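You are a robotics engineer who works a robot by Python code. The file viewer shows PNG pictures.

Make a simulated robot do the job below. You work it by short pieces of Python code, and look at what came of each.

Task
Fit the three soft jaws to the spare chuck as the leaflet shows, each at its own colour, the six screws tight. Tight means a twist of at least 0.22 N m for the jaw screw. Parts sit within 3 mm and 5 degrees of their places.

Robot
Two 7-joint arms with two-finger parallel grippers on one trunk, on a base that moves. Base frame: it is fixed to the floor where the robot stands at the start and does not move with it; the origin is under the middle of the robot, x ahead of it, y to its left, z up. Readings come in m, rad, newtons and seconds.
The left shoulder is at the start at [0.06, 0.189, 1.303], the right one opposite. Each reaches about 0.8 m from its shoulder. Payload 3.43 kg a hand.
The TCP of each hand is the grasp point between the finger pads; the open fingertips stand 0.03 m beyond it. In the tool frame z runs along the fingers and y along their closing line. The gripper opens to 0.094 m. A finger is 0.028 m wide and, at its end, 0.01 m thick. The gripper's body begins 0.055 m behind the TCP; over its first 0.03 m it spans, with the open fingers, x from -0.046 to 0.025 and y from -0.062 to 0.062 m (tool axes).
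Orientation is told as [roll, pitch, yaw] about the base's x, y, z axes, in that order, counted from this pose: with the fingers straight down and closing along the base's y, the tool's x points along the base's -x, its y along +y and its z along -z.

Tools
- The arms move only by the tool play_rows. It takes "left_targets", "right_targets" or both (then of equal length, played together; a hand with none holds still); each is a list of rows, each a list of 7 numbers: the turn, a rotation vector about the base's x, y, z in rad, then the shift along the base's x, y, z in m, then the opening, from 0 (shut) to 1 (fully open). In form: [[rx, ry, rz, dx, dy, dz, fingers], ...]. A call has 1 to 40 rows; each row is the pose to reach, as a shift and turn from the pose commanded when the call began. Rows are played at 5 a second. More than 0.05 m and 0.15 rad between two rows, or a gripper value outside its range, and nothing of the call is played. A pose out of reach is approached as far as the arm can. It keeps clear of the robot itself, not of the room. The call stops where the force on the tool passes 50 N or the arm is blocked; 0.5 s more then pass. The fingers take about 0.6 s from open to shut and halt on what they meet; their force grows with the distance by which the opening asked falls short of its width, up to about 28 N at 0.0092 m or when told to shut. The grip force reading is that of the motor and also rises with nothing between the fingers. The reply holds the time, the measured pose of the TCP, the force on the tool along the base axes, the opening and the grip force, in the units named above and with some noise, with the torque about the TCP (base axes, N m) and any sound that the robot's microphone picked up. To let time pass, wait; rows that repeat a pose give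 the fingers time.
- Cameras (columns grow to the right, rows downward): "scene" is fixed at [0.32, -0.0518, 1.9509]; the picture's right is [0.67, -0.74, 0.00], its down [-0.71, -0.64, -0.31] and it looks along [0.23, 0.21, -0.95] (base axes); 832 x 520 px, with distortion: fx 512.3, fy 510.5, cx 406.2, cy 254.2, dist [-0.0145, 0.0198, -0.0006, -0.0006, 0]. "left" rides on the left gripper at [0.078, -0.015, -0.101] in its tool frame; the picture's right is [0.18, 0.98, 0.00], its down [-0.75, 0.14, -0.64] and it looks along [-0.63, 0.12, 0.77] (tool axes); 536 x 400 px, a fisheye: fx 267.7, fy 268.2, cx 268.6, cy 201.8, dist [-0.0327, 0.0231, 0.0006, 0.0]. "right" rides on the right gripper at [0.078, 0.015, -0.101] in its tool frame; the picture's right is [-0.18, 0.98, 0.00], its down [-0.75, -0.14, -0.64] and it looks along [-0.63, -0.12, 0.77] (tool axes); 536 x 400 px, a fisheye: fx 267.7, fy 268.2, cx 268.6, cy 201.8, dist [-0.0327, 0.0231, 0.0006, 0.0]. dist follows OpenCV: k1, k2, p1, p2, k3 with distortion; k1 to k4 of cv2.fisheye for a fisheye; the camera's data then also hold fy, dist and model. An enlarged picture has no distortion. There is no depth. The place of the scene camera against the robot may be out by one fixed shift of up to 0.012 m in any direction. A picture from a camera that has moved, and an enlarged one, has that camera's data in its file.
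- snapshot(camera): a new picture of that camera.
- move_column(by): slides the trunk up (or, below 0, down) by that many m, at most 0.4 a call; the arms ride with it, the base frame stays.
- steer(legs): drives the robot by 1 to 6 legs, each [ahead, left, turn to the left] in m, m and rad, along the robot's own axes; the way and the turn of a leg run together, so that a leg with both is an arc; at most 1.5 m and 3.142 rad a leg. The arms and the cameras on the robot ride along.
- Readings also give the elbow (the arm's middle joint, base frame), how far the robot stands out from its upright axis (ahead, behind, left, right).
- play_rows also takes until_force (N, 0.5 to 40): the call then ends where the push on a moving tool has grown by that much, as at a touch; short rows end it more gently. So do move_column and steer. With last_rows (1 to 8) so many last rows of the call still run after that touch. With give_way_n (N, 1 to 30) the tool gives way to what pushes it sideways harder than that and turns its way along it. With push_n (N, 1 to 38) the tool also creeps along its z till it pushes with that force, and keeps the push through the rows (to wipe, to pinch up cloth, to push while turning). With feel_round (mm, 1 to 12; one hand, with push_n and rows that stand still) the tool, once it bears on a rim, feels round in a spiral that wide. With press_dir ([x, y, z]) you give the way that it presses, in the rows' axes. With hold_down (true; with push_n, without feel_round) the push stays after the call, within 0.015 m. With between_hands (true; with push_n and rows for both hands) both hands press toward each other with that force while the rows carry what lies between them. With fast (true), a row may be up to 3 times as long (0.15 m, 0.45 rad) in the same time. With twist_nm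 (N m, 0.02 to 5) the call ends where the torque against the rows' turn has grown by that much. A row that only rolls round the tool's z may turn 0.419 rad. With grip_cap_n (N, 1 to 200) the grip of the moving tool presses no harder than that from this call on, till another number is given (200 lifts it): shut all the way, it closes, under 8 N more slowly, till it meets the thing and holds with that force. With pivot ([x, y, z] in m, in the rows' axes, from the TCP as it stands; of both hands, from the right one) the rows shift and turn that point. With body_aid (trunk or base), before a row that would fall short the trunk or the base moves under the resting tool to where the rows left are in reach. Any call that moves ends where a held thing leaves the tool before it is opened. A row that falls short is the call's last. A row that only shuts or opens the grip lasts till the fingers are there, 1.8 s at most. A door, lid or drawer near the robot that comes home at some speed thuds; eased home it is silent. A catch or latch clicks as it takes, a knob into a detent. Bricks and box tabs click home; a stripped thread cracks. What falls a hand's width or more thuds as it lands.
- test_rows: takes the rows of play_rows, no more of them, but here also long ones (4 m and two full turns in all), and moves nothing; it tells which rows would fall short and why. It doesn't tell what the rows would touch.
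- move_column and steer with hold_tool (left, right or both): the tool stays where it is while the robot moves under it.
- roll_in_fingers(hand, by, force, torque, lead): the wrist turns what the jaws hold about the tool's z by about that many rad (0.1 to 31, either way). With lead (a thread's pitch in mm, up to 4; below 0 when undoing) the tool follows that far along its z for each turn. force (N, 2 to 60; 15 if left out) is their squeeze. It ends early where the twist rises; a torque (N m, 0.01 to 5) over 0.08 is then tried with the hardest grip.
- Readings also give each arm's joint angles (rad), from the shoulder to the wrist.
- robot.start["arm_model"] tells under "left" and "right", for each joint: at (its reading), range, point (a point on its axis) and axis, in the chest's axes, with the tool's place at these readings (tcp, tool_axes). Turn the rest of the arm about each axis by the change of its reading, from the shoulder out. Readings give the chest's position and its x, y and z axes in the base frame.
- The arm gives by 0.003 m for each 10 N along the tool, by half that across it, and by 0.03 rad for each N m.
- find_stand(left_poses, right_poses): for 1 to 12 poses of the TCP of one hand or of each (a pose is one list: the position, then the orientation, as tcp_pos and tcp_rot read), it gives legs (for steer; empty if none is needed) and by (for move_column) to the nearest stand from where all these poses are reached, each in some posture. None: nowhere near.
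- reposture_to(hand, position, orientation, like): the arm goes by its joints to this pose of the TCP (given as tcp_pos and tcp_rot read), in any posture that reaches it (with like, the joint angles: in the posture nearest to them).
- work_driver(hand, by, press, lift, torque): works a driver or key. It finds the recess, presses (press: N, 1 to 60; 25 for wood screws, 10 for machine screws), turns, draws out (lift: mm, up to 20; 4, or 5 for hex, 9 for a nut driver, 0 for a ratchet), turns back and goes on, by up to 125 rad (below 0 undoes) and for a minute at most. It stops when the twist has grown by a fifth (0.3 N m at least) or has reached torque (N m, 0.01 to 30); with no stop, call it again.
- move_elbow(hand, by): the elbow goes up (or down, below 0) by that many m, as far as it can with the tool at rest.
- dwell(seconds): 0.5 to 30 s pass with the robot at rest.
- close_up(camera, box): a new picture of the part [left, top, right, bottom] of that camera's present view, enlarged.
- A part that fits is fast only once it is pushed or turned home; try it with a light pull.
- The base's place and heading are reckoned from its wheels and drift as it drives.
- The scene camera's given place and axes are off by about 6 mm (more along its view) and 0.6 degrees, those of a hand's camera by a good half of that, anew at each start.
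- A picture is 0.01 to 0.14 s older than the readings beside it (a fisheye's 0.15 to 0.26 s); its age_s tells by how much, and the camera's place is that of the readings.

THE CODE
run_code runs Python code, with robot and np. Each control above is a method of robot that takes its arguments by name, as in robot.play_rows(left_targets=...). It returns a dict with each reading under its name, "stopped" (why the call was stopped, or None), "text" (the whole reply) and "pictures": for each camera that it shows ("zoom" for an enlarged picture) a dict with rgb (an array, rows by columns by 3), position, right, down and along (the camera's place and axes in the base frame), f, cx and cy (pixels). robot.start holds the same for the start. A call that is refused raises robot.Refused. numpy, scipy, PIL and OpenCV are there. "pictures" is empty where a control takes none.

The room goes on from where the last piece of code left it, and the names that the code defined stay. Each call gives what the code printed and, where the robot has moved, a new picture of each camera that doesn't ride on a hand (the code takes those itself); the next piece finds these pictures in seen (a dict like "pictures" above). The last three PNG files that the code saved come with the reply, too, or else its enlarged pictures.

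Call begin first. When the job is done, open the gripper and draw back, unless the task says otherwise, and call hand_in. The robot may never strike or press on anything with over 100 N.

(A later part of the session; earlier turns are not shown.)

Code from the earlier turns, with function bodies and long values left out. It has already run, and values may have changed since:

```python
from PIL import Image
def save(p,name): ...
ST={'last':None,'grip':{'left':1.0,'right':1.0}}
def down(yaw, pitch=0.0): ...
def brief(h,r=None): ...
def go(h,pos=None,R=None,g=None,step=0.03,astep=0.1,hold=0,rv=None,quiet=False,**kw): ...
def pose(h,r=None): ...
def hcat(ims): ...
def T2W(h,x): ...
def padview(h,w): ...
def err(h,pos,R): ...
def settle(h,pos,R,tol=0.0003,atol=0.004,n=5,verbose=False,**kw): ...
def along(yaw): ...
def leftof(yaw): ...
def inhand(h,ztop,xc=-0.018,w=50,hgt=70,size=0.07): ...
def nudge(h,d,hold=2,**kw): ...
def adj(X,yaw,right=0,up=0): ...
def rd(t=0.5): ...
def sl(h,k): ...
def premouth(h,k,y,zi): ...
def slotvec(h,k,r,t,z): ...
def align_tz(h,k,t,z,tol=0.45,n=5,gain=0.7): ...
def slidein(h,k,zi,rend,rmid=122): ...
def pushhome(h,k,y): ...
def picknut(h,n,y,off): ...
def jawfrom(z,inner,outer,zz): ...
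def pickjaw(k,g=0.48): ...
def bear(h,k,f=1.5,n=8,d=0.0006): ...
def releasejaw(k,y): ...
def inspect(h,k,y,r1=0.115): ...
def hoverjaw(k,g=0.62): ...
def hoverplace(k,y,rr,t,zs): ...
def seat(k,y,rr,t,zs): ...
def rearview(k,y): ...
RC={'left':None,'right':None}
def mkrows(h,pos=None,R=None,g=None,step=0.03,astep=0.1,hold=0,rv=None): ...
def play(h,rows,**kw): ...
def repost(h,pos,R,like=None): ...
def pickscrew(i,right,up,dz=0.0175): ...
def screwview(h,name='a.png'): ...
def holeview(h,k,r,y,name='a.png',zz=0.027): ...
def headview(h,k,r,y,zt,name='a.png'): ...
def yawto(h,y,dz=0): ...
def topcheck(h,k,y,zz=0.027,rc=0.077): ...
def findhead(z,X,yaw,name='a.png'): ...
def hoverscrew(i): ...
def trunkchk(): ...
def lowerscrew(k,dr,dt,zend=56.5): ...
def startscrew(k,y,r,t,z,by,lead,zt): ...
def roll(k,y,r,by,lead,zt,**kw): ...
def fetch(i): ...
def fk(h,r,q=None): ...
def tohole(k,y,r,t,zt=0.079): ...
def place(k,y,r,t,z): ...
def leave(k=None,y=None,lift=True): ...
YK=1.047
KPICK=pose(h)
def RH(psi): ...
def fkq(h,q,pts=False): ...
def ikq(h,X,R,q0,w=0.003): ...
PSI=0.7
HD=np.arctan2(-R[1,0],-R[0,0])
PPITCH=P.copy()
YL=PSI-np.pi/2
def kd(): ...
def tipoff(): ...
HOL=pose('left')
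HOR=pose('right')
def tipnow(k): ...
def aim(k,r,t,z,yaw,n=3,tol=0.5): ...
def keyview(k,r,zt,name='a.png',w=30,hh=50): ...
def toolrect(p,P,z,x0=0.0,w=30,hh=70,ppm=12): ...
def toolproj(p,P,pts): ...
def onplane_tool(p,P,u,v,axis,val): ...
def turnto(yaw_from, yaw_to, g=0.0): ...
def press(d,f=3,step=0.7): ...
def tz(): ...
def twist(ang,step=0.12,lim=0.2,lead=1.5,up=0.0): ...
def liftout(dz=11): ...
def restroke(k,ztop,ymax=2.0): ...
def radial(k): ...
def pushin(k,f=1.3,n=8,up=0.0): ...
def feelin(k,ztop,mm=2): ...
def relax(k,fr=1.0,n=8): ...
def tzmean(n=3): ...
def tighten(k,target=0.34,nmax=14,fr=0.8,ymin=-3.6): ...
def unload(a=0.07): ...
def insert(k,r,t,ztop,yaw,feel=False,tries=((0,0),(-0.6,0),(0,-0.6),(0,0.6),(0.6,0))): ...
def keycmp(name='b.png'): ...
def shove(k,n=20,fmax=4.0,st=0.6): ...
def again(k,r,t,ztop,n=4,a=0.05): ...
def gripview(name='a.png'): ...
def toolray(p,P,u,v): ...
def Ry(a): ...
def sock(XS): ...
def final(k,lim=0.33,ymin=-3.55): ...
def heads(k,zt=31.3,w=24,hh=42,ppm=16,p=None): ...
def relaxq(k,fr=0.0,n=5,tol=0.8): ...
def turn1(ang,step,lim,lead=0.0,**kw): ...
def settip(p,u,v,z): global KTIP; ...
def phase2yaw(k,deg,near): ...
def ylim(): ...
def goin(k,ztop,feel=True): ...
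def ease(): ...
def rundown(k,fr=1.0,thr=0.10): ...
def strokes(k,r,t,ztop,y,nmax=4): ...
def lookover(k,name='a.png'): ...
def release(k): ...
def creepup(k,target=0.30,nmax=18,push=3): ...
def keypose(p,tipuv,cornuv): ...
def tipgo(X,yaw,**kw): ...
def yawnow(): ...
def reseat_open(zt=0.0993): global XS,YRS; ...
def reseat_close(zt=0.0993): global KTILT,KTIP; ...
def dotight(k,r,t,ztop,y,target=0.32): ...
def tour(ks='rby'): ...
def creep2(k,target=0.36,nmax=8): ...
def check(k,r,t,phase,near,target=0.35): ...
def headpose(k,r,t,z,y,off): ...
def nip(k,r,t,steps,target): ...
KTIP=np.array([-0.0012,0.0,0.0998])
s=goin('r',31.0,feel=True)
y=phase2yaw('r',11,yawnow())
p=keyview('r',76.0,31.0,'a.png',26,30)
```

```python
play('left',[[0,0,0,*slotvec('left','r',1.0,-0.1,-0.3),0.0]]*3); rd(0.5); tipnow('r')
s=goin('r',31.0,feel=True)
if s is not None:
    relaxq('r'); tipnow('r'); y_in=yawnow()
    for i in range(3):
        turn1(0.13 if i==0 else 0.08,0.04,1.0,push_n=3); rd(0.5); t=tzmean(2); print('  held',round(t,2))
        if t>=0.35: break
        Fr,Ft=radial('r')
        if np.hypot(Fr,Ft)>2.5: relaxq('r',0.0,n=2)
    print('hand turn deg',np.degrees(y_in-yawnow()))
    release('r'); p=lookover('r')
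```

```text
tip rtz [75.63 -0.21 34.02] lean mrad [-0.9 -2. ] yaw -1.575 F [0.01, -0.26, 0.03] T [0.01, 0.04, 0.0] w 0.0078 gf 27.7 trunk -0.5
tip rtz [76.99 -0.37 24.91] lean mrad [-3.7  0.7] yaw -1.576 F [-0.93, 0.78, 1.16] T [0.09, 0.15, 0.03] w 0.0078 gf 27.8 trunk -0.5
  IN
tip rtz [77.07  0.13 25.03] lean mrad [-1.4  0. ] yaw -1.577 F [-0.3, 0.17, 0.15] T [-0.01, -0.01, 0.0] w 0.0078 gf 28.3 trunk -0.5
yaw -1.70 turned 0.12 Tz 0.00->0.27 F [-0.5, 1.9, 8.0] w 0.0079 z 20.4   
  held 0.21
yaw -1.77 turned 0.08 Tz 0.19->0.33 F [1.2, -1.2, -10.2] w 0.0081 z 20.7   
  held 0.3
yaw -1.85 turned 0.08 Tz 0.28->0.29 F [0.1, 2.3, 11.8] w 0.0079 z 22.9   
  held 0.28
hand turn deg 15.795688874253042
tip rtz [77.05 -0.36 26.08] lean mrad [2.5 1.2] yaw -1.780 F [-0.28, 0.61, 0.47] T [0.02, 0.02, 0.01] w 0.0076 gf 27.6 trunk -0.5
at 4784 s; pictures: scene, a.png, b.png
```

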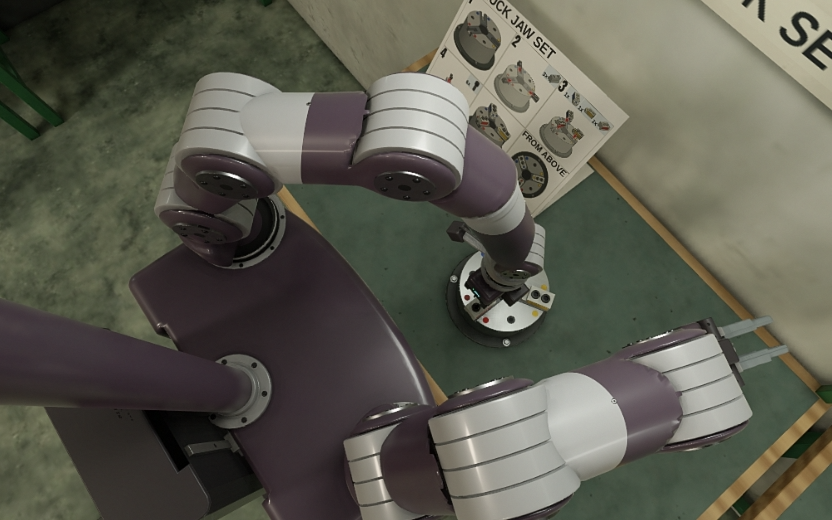

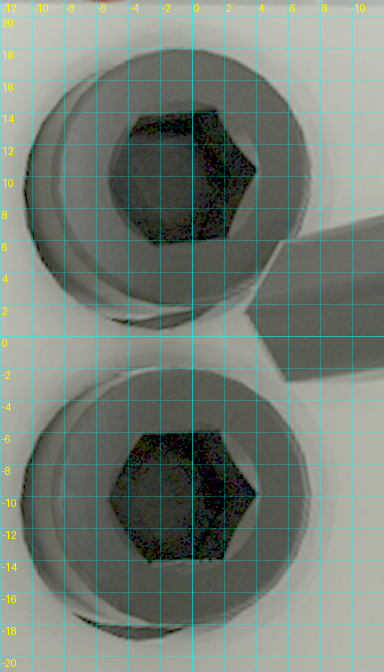

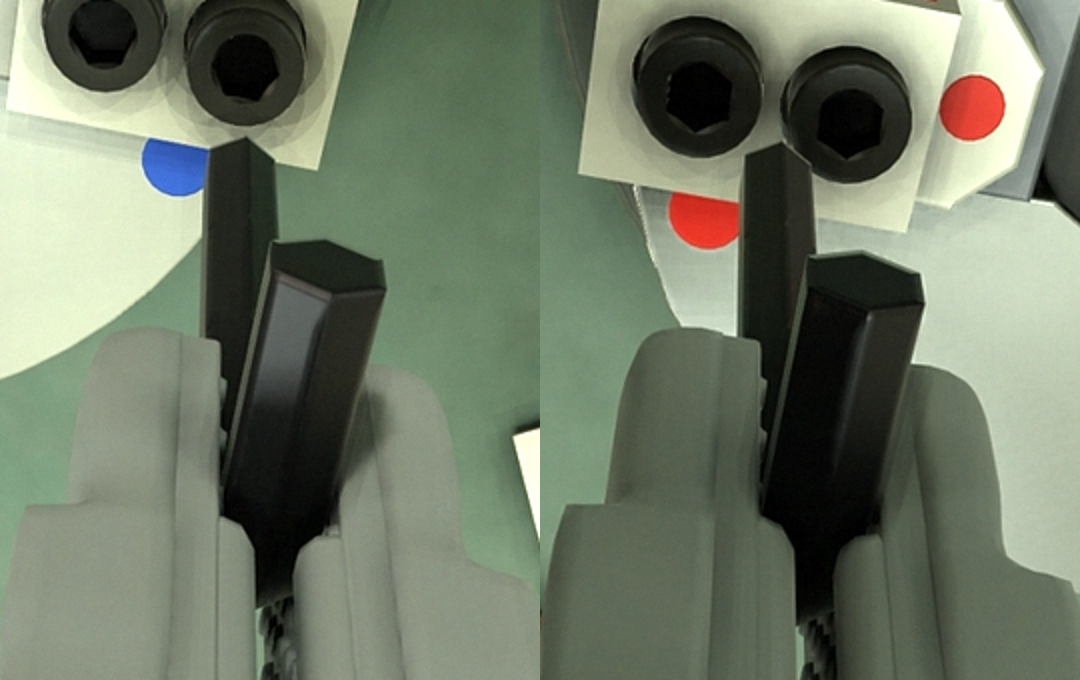

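```python
ims=[]
for i in range(3):
    rd(30); im,p=heads('r',31.3); ims.append(im)
hcat(ims).save('a.png')
```

```text
at 4882 s; pictures: scene, a.png
```

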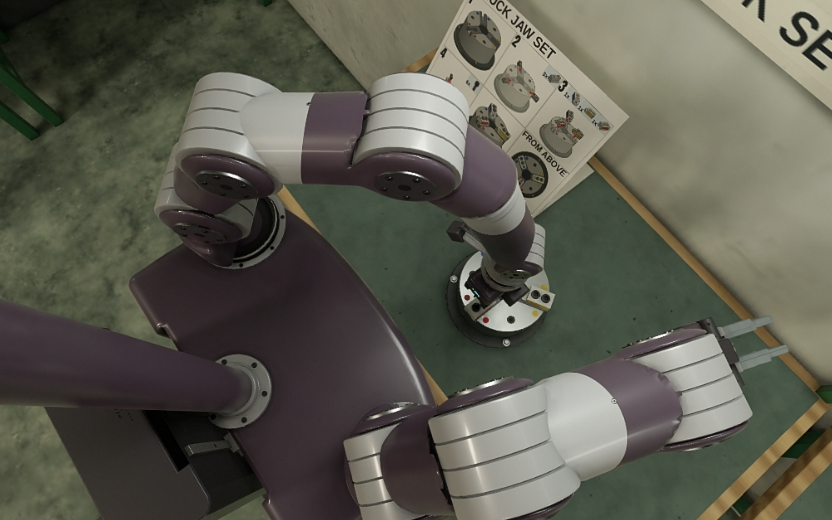

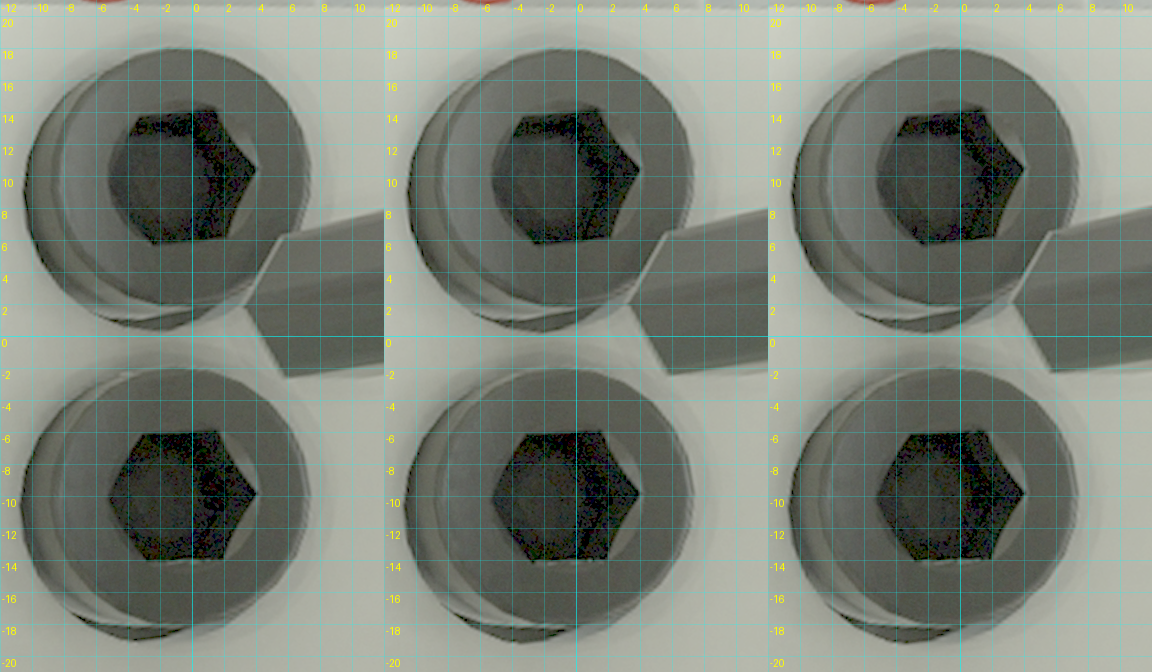

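```python
p=gripview('b.png')
```

```text
at 4887 s; pictures: b.png
```

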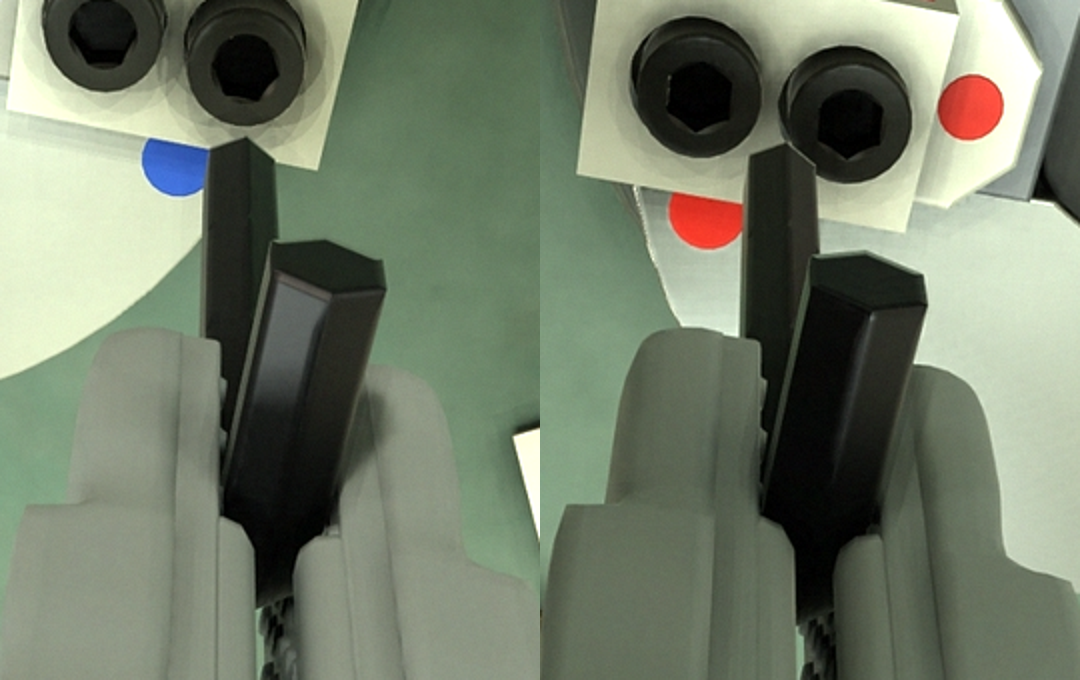

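```python
settip(p,786,143,97.0); KTIP[0]-=0.0005
y=phase2yaw('r',2,yawnow()); print(y,yawnow())
turnto(yawnow(),y); aim('r',77.0,0.2,34,y); rd(0.5); p=keyview('r',77.0,31.0,'a.png',26,30)
```

```text
KTIP [ 0.74   -0.2808 97.    ]
-1.726593054054392 -1.7641076420449897
tip rtz [76.81  0.34 34.91] lean mrad [-3.2 -4.8] yaw -1.728 F [-0.21, 0.28, 0.31] T [-0.01, -0.01, 0.0] w 0.0076 gf 28.0 trunk -0.5
at 4901 s; pictures: scene, a.png
```

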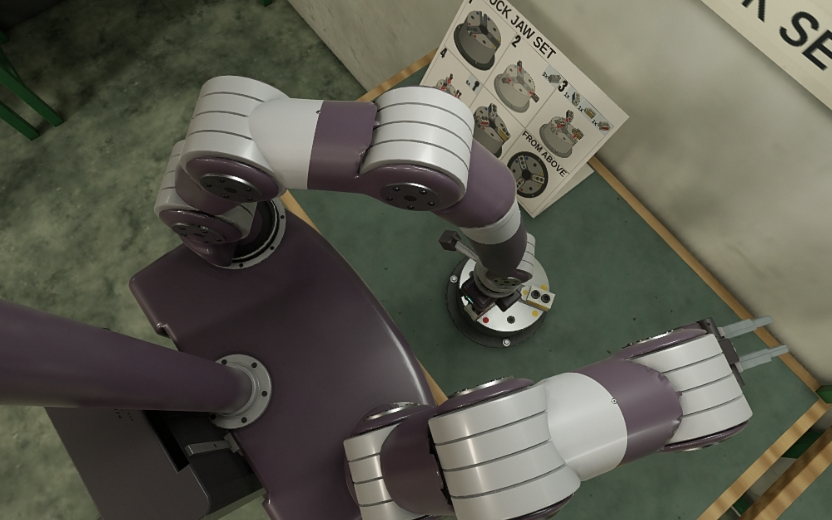

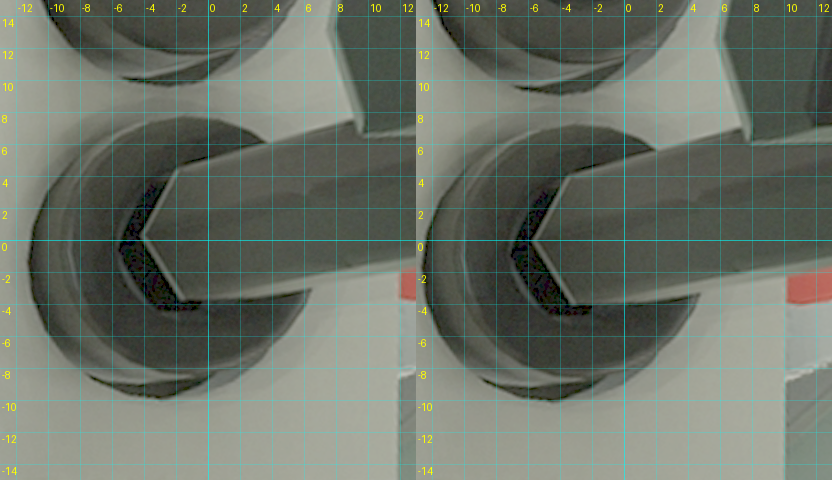

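```python
s=goin('r',31.0,feel=True)
if s is not None:
    relaxq('r'); tipnow('r'); y_in=yawnow()
    for a in [0.13,0.07,0.06]:
        turn1(a,0.04,1.0,push_n=3); rd(0.5); t=tzmean(3); print('  held',round(t,2))
        if t>=0.35: break
        Fr,Ft=radial('r')
        if np.hypot(Fr,Ft)>2.5: relaxq('r',0.0,n=2)
    print('hand turn deg',np.degrees(y_in-yawnow()))
    release('r'); p=lookover('r')
```

```text
tip rtz [76.47  0.35 25.76] lean mrad [-5.7 -6.6] yaw -1.726 F [-0.41, -0.35, -0.1] T [0.01, 0.12, 0.0] w 0.0076 gf 28.2 trunk -0.5
  IN
tip rtz [76.47  0.35 25.76] lean mrad [-5.7 -6.6] yaw -1.726 F [-0.41, -0.35, -0.1] T [0.01, 0.12, 0.0] w 0.0076 gf 28.2 trunk -0.5
yaw -1.85 turned 0.12 Tz 0.00->0.36 F [0.5, 4.3, 16.0] w 0.0077 z 21.9   
  held 0.24
yaw -1.91 turned 0.06 Tz 0.19->0.36 F [0.3, 2.7, 8.6] w 0.0077 z 22.0   
  held 0.33
yaw -1.97 turned 0.06 Tz 0.36->0.37 F [-0.3, 2.2, 9.3] w 0.0079 z 22.1   
  held 0.32
hand turn deg 14.16742885765987
tip rtz [76.6   0.89 25.7 ] lean mrad [ 0.4 -1. ] yaw -1.904 F [0.72, -0.34, 0.91] T [-0.01, -0.1, 0.0] w 0.0074 gf 28.1 trunk -0.1
at 4938 s; pictures: scene, a.png, b.png
```

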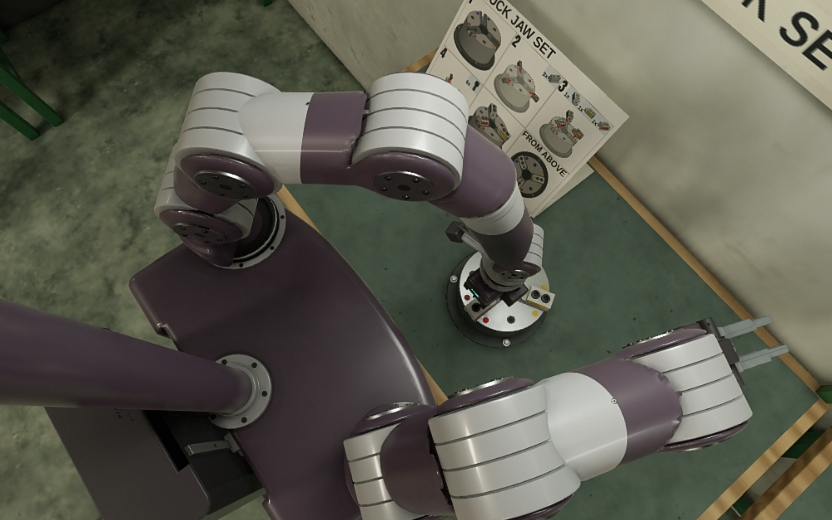

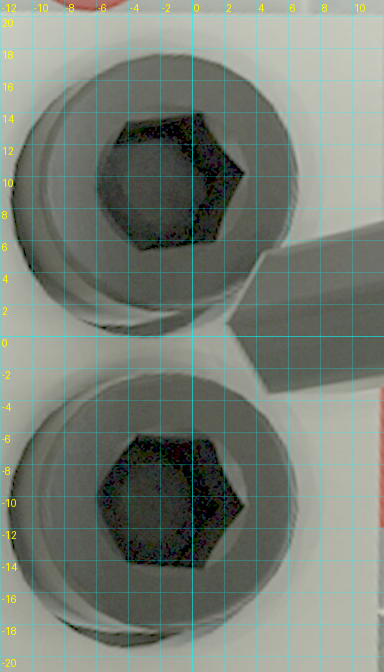

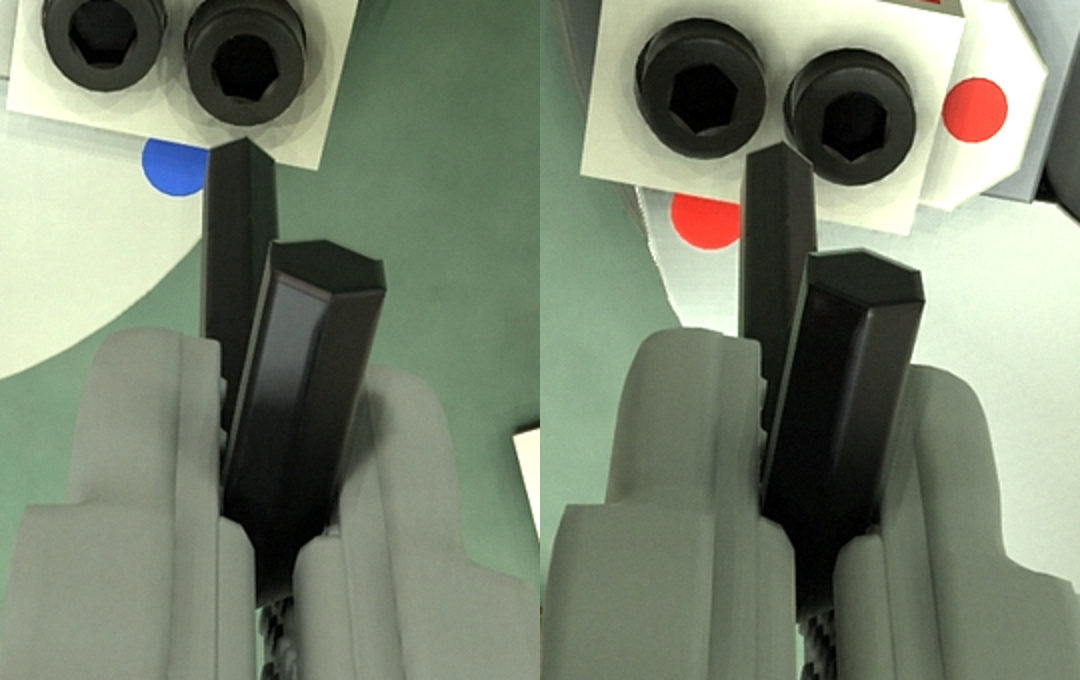

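```python
settip(p,782,142,97.3); KTIP[0]-=0.0005
y=phase2yaw('r',7,yawnow()); print(y,yawnow())
turnto(yawnow(),y); aim('r',57.0,0.3,34,y); rd(0.5); p=keyview('r',57.0,31.0,'a.png',26,30)
```

```text
KTIP [ 0.6582 -0.7445 97.3   ]
-1.6393265914546755 -1.7581963254915767
tip rtz [58.14  0.94 33.32] lean mrad [-0.9  4.1] yaw -1.645 F [-0.3, -0.07, 0.03] T [-0.01, 0.04, 0.0] w 0.0074 gf 28.5 trunk -0.1
at 4953 s; pictures: scene, a.png
```

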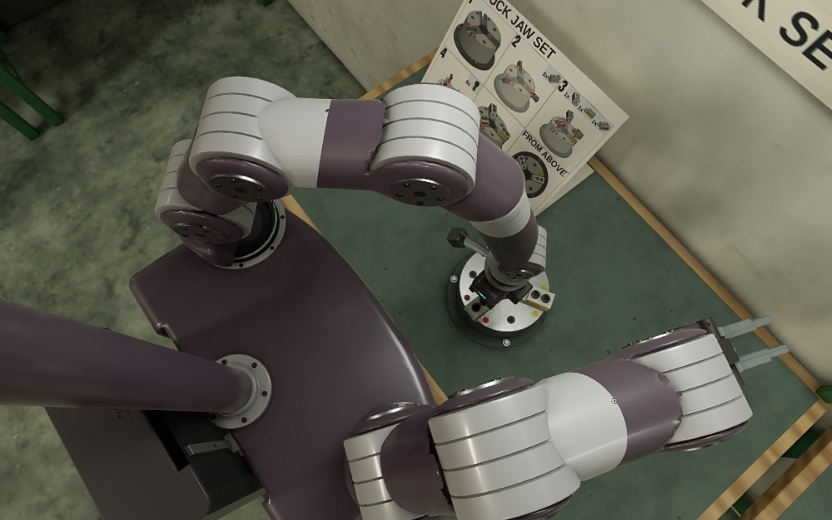

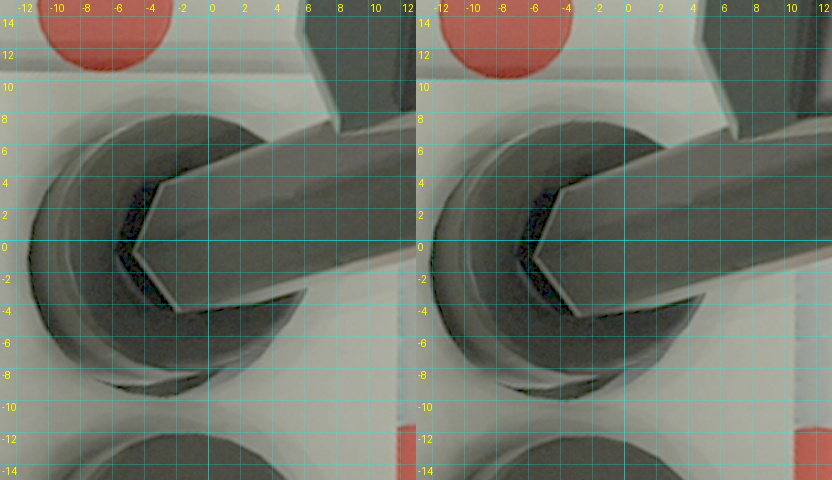

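```python
s=goin('r',31.0,feel=True)
if s is not None:
    relaxq('r'); tipnow('r'); y_in=yawnow()
    for a in [0.13,0.07,0.06,0.04]:
        turn1(a,0.04,1.0,push_n=3); rd(0.5); t=tzmean(3); print('  held',round(t,2))
        if t>=0.41 or ST['last']['left_gripper_width']>0.0085: break
        Fr,Ft=radial('r')
        if np.hypot(Fr,Ft)>2.5: relaxq('r',0.0,n=2)
    print('hand turn deg',np.degrees(y_in-yawnow()))
    release('r'); p=lookover('r')
```

```text
tip rtz [57.3  -0.21 25.69] lean mrad [0.4 4.8] yaw -1.646 F [-0.09, 1.11, 0.41] T [0.08, -0.01, -0.01] w 0.0074 gf 27.6 trunk -0.1
  IN
tip rtz [57.67  0.59 25.44] lean mrad [-1.2  1.5] yaw -1.645 F [-0.49, -0.5, 0.07] T [-0.07, 0.04, -0.01] w 0.0074 gf 27.5 trunk -0.1
yaw -1.77 turned 0.12 Tz -0.01->0.29 F [0.5, 2.7, 9.4] w 0.0076 z 20.8   
  held 0.25
yaw -1.83 turned 0.07 Tz 0.26->0.35 F [0.0, 2.6, 8.7] w 0.0082 z 20.8   
  held 0.32
yaw -1.89 turned 0.06 Tz 0.31->0.37 F [0.2, 2.4, 9.3] w 0.0078 z 20.9   
  held 0.33
yaw -1.93 turned 0.04 Tz 0.31->0.37 F [-1.2, -0.7, -2.1] w 0.0078 z 20.9   
  held 0.36
hand turn deg 16.34680731906394
tip rtz [57.07  0.14 26.64] lean mrad [7.2 1.2] yaw -1.863 F [0.43, -0.3, 0.9] T [0.01, -0.09, 0.02] w 0.0078 gf 27.8 trunk 0.4
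at 4996 s; pictures: scene, a.png, b.png
```

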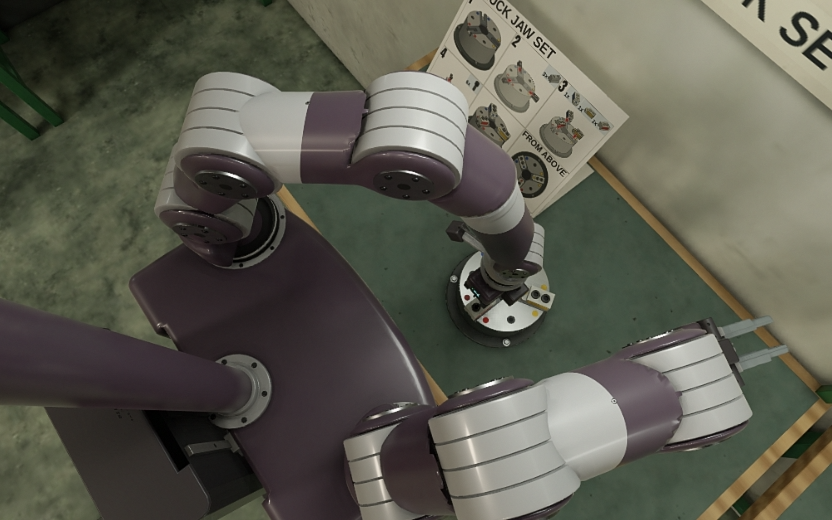

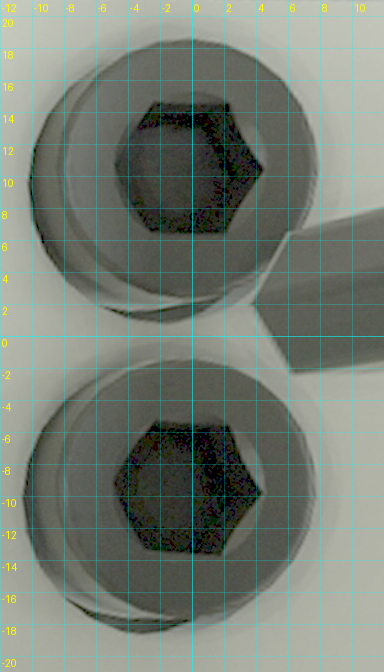

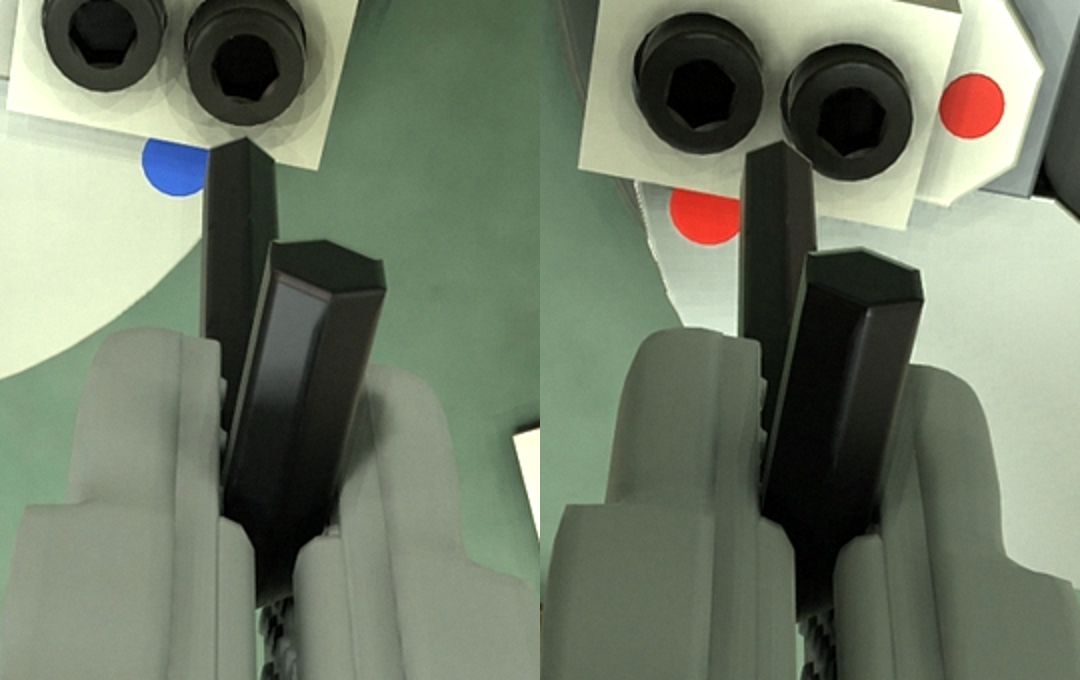

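```python
ims=[]
for i in range(3):
    rd(30); im,p=heads('r',31.3); ims.append(im)
hcat(ims).save('a.png'); p=gripview('b.png')
```

```text
at 5096 s; pictures: scene, a.png, b.png
```

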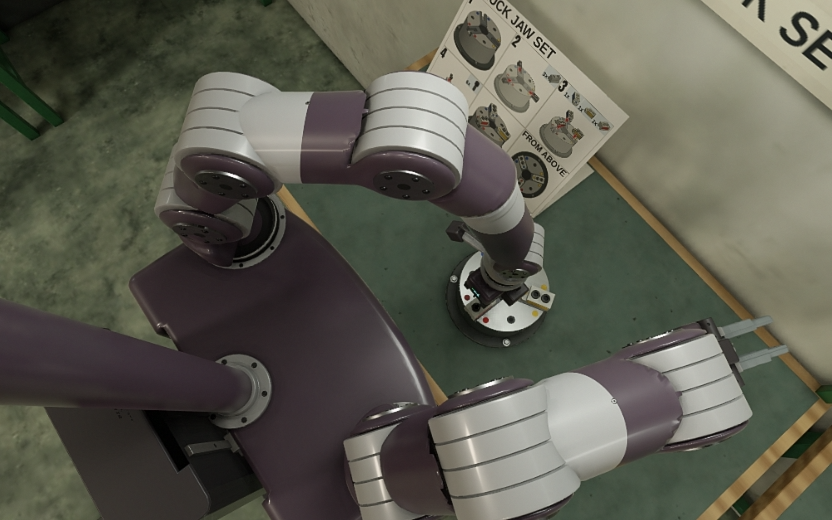

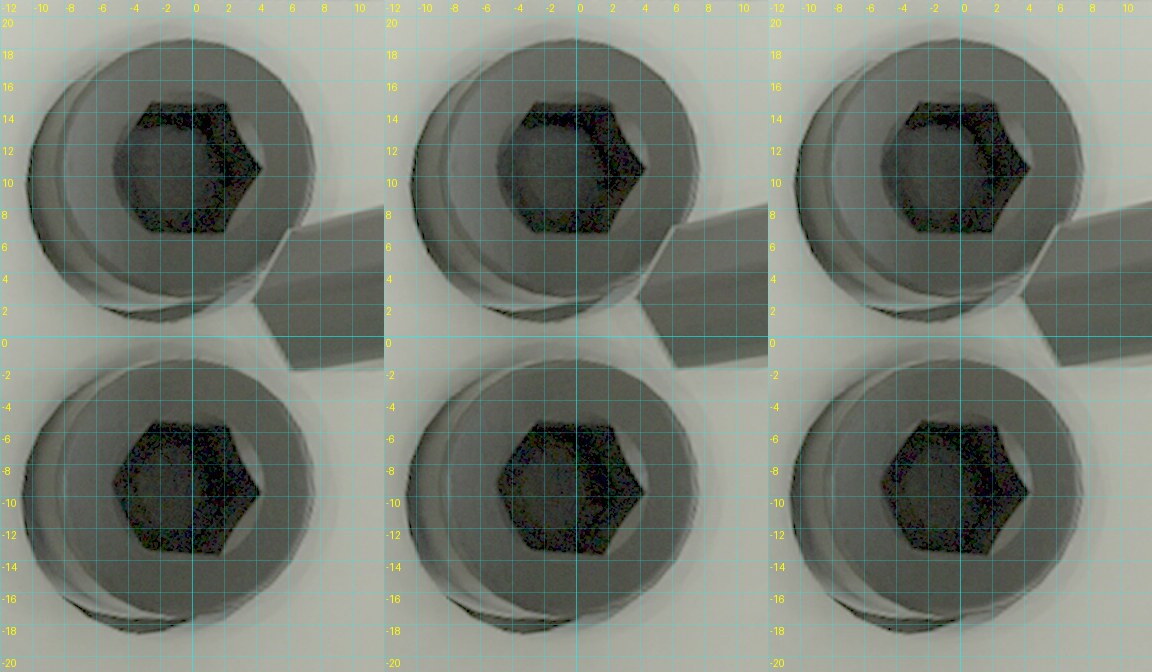

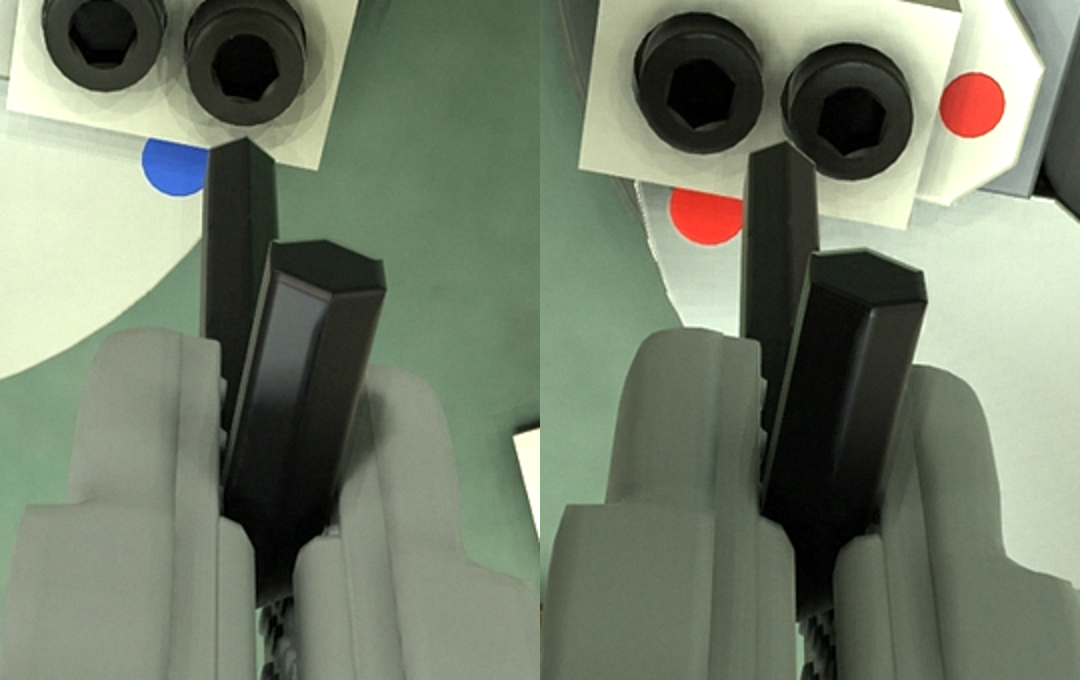

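```python
settip(p,785,141,97.5); KTIP[0]-=0.0005
tour('byr'); p=gripview('b.png')
```

```text
KTIP [ 0.7635 -0.4014 97.5   ]
at 5131 s; pictures: scene, a.png, b.png
```

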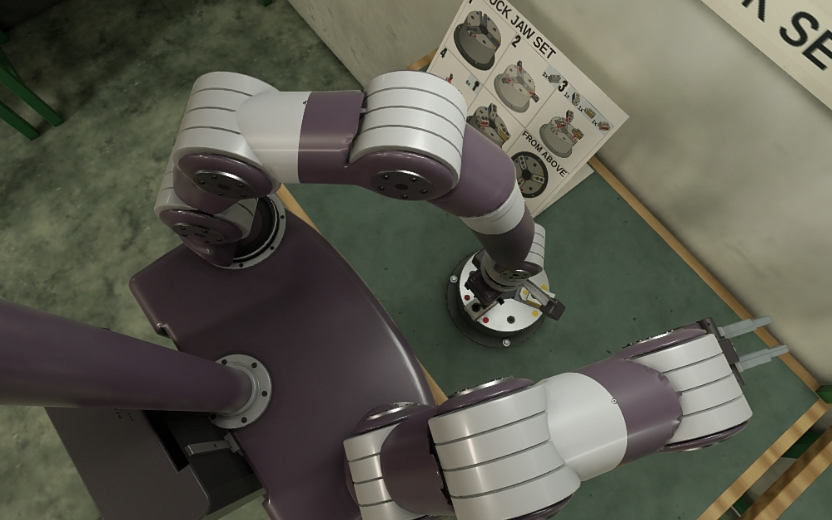

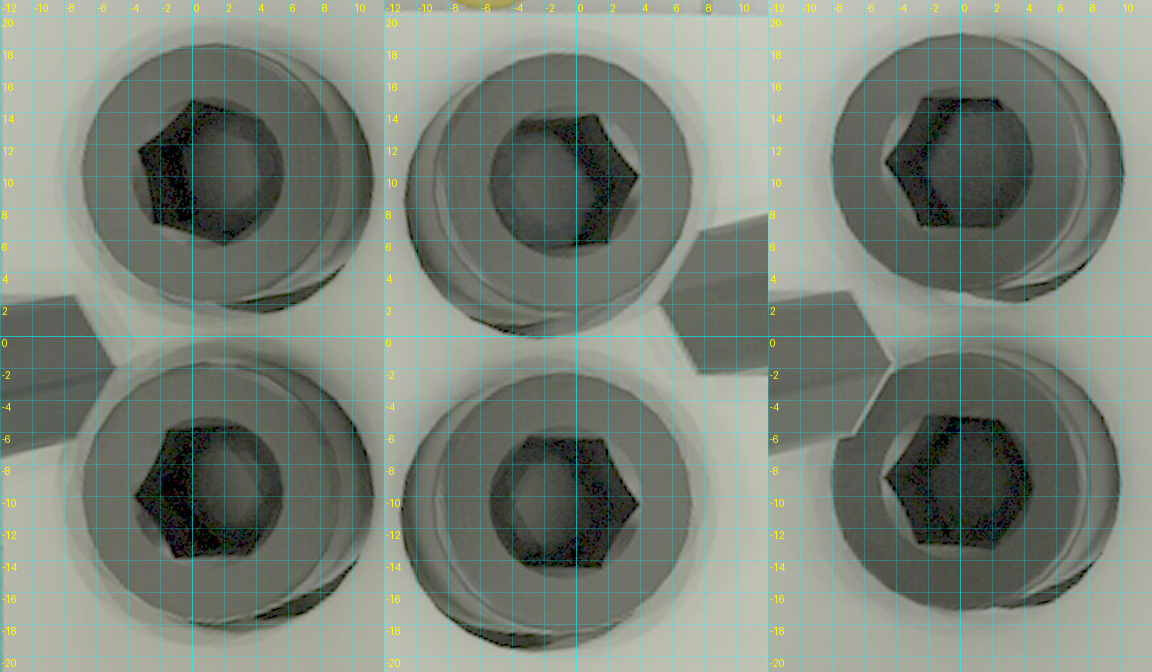

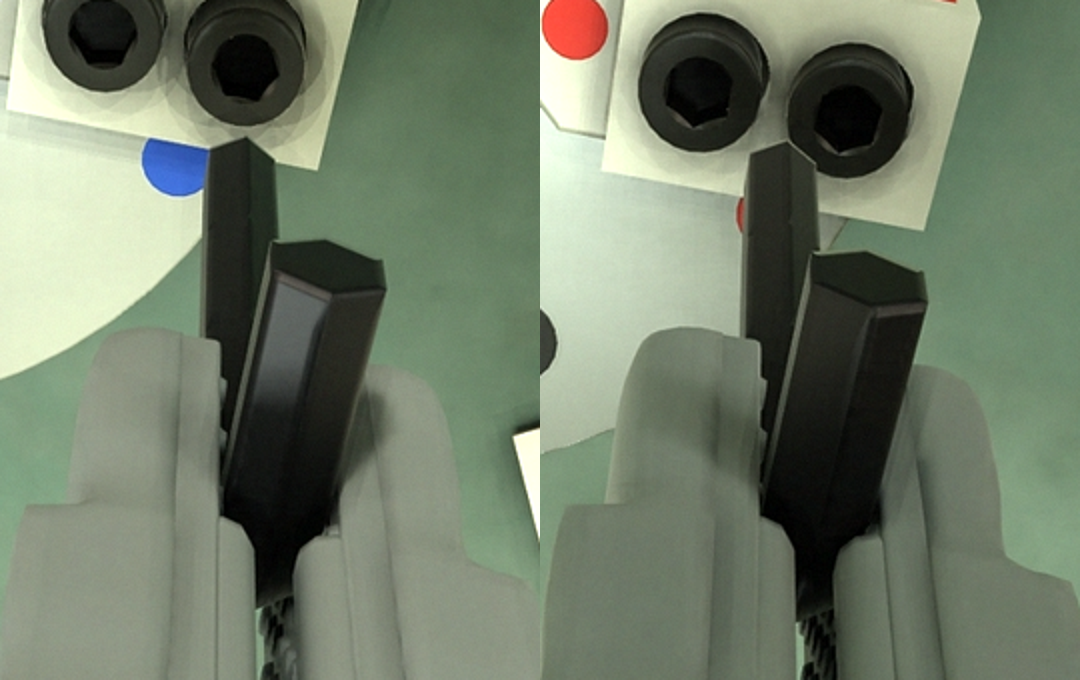

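```python
print(YL,PSI,HD,YK,HOL,HOR,PPITCH,KPICK, yawnow(), ylim())
X=T2W('left',KTIP); X[2]=1.10; tipgo(X,yawnow(),step=0.01)
turnto(yawnow(),YL)
go('left',np.array([0.68,0.28,1.21]),down(YL),g=0.0)
print(pose('left'),pose('right'))
```

```text
-0.8707963267948966 0.7 -0.5533488087895725 1.047 (array([0.6897, 0.1501, 1.2124]), array([[-0.643 ,  0.7659,  0.0056],
       [ 0.7659,  0.643 ,  0.0003],
       [-0.0033,  0.0045, -1.    ]])) (array([0.6773, 0.1399, 1.1592]), array([[-0.0022, -0.6405,  0.7679],
       [-0.0001,  0.7679,  0.6405],
       [-1.    ,  0.0014, -0.0018]])) [ 0.6099 -0.3001  1.1802] (array([ 0.6255, -0.3669,  0.9185]), array([[-0.5006, -0.8657, -0.004 ],
       [-0.8657,  0.5006,  0.0023],
       [-0.    ,  0.0047, -1.    ]])) 1.3808128821334817 (np.float64(-3.884187117866519), np.float64(1.9158128821334814))
(array([0.6799, 0.2811, 1.2111]), array([[-0.6424,  0.7663,  0.0001],
       [ 0.7663,  0.6424, -0.0031],
       [-0.0024, -0.0019, -1.    ]])) (array([ 0.7128, -0.3612,  1.2372]), array([[-0.0026,  0.5219,  0.853 ],
       [-0.0021,  0.853 , -0.5219],
       [-1.    , -0.0031, -0.0011]]))
at 5148 s; pictures: scene
```

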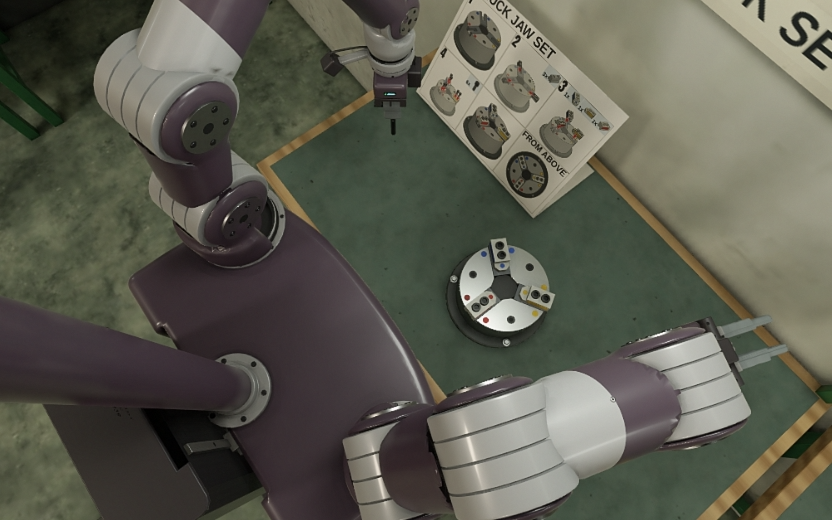

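```python
go('right',np.array([0.76,-0.10,1.24]),RH(0.05),g=0.35)
go('right',np.array([0.70,0.03,1.21]),RH(0.45),g=0.35)
go('right',HOR[0]-0.05*along(PSI),RH(PSI),g=0.35,hold=2)
XT=HOL[0]+HOL[1]@np.array([0.0002,0.0005,0.1005])
tipgo(XT+0.03*along(PSI),YL); tipgo(XT,YL,step=0.01,hold=3); rd(0.5)
brief('left'); brief('right')
p=robot.snapshot(camera='right')['pictures']['right']; save(p,'a.png')
```

```text
left pos [0.6943 0.1522 1.2081] rot [ 0.001  0.003 -0.872] F [-0.1, 0.0, -0.1] [0.32, 0.12, -0.05] T [-0.01, -0.01, -0.01] w 0.0078 gf 27.8 stop None
right pos [0.6416 0.1061 1.1569] rot [ 1.787 -1.569 -1.086] F [0.4, 0.5, -0.9] [0.06, 0.34, -0.23] T [0.0, 0.02, -0.02] w 0.0329 gf 0.0 stop None
at 5165 s; pictures: scene, a.png
```

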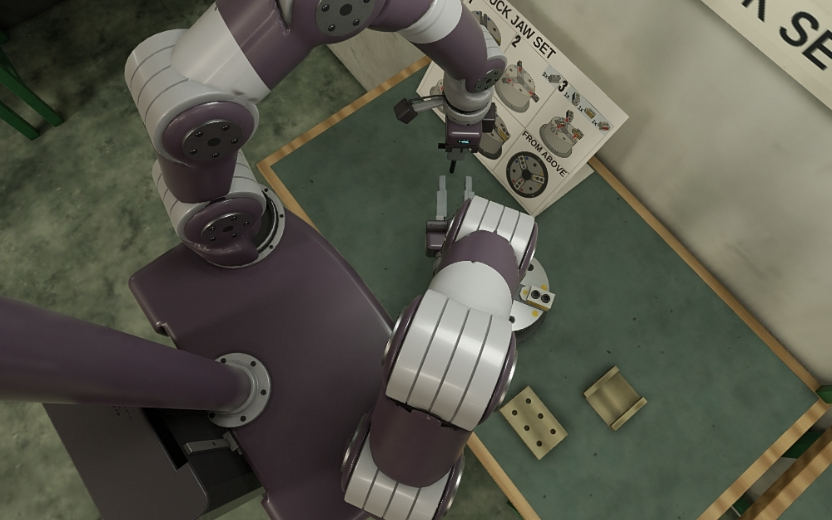

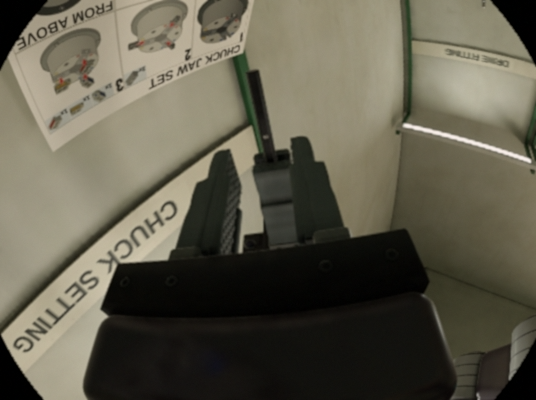

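```python
RC['left']=None; RC['right']=None
tipgo(XT,YL,step=0.003,hold=3); go('right',HOR[0]-0.04*along(PSI),RH(PSI),g=0.35,step=0.004,hold=3); rd(0.5)
brief('left'); brief('right'); print(T2W('left',KTIP),XT)
r=go('right',HOR[0],HOR[1],g=0.3,step=0.004,until_force=3,hold=2); rd(0.5)
brief('left'); brief('right')
PR=pose('right'); PL=pose('left')
for z in (0.04,0.06,0.0975):
    X=PL[0]+PL[1]@np.array([KTIP[0],KTIP[1],z]); print(z,np.round(PR[1].T@(X-PR[0])*1e3,1))
p=robot.close_up(camera='right',box=[170,30,370,260])['pictures']['zoom']; save(p,'a.png'); print(p['rgb'].shape)
```

```text
left pos [0.6935 0.1518 1.2086] rot [ 0.001 -0.005 -0.872] F [0.0, 0.1, -0.1] [0.12, 0.25, 0.45] T [-0.03, 0.03, -0.01] w 0.0078 gf 27.8 stop None
right pos [0.6482 0.1151 1.1589] rot [-1.378 -1.564  2.078] F [0.0, -0.2, 0.3] [0.24, -0.23, -0.02] T [-0.01, -0.01, -0.01] w 0.0329 gf 0.1 stop None
[0.6907 0.1505 1.112 ] [0.6905 0.1506 1.1119]
left pos [0.6935 0.1519 1.2086] rot [ 0.001 -0.005 -0.872] F [-0.1, -0.4, -0.7] [-0.27, 0.13, -0.02] T [-0.02, -0.01, -0.01] w 0.0078 gf 27.6 stop None
right pos [0.6797 0.1411 1.1575] rot [ 0.246 -1.567  0.451] F [-0.7, 0.5, 0.0] [-0.18, -0.38, -0.11] T [-0.02, 0.01, -0.01] w 0.0277 gf 0.0 stop None
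0.04 [-11.8  -0.9  17.6]
0.06 [ 8.2 -1.  17.7]
0.0975 [45.7 -1.3 17.9]
(536, 536, 3)
at 5179 s; pictures: scene, a.png
```

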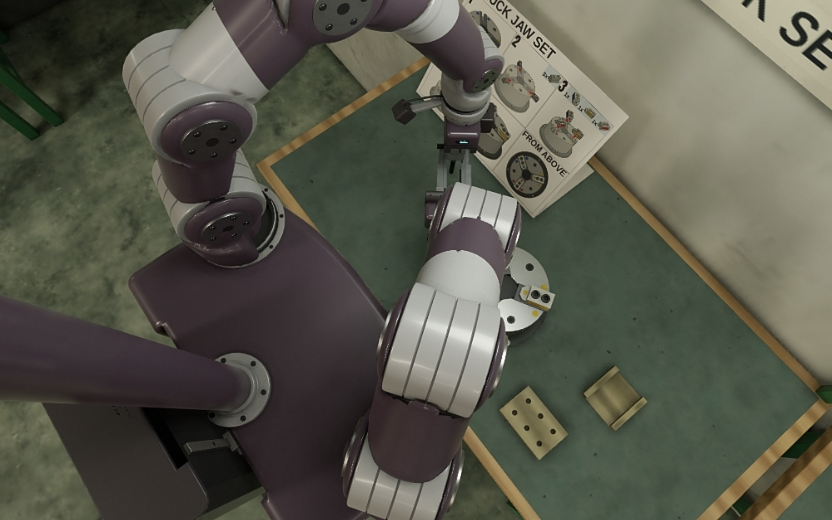

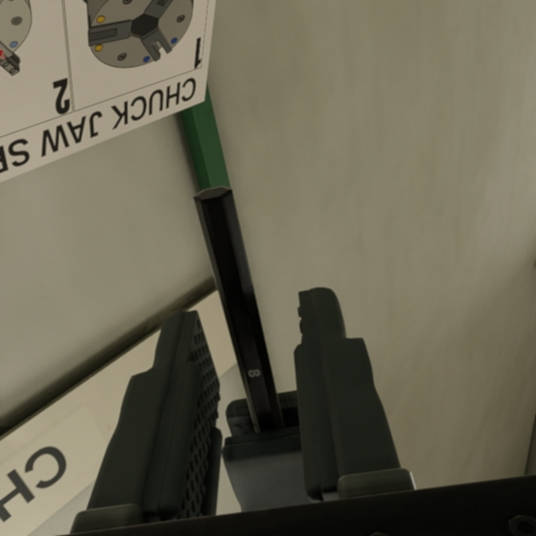

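```python
print(pose('left')[0],pose('right')[0])
PR=pose('right')
for (u,v) in [(213,193),(234,285),(254,373),(268,428)]:
    o,d=toolray(p,PR,u,v)
    print((u,v),[np.round(o+d*(z-o[2])/d[2],1) for z in (13.0,17.7)])
```

```text
[0.6907 0.151  1.2094] [0.6763 0.1401 1.1577]
(213, 193) [array([48.4, -4.5, 13. ]), array([47.1, -5.2, 17.7])]
(234, 285) [array([27.5, -4.7, 13. ]), array([25.3, -5.4, 17.7])]
(254, 373) [array([ 2. , -5.1, 13. ]), array([-1.3, -5.8, 17.7])]
(268, 428) [array([-17.8,  -4.9,  13. ]), array([-21.9,  -5.6,  17.7])]
at 5179 s; pictures: none, as the robot has not moved
```

```python
for (u,v) in [(196,311),(299,291),(218,380),(296,348),(222,430)]:
    o,d=toolray(p,PR,u,v)
    print((u,v),[np.round(o+d*(x-o[0])/d[0],1) for x in (7.0,10.0,14.0)])
im=Image.fromarray(p['rgb']).crop((130,160,400,520)).resize((810,1080),Image.BICUBIC)
im=Image.fromarray((255*(np.asarray(im)/255.)**0.55).astype(np.uint8)); im.save('a.png')
p2=robot.snapshot(camera='left')['pictures']['left']; gripview('b.png')
```

```text
(196, 311) [array([  7. , -22.7,  43.6]), array([ 10. , -21.3,  37.7]), array([ 14. , -19.4,  29.8])]
(299, 291) [array([ 7. ,  9.4, 45. ]), array([10. ,  9.5, 39.1]), array([14. ,  9.7, 31.1])]
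(218, 380) [array([  7. , -13.1,   5.1]), array([ 10. , -12.1,   0.8]), array([ 14. , -10.7,  -4.9])]
(296, 348) [array([ 7. ,  6.9, 14. ]), array([10. ,  7.1,  9.3]), array([14. ,  7.4,  3.1])]
(222, 430) [array([  7. , -10.9, -14.1]), array([ 10. ,  -9.9, -17.6]), array([ 14. ,  -8.7, -22.3])]
at 5185 s; pictures: a.png, b.png
```

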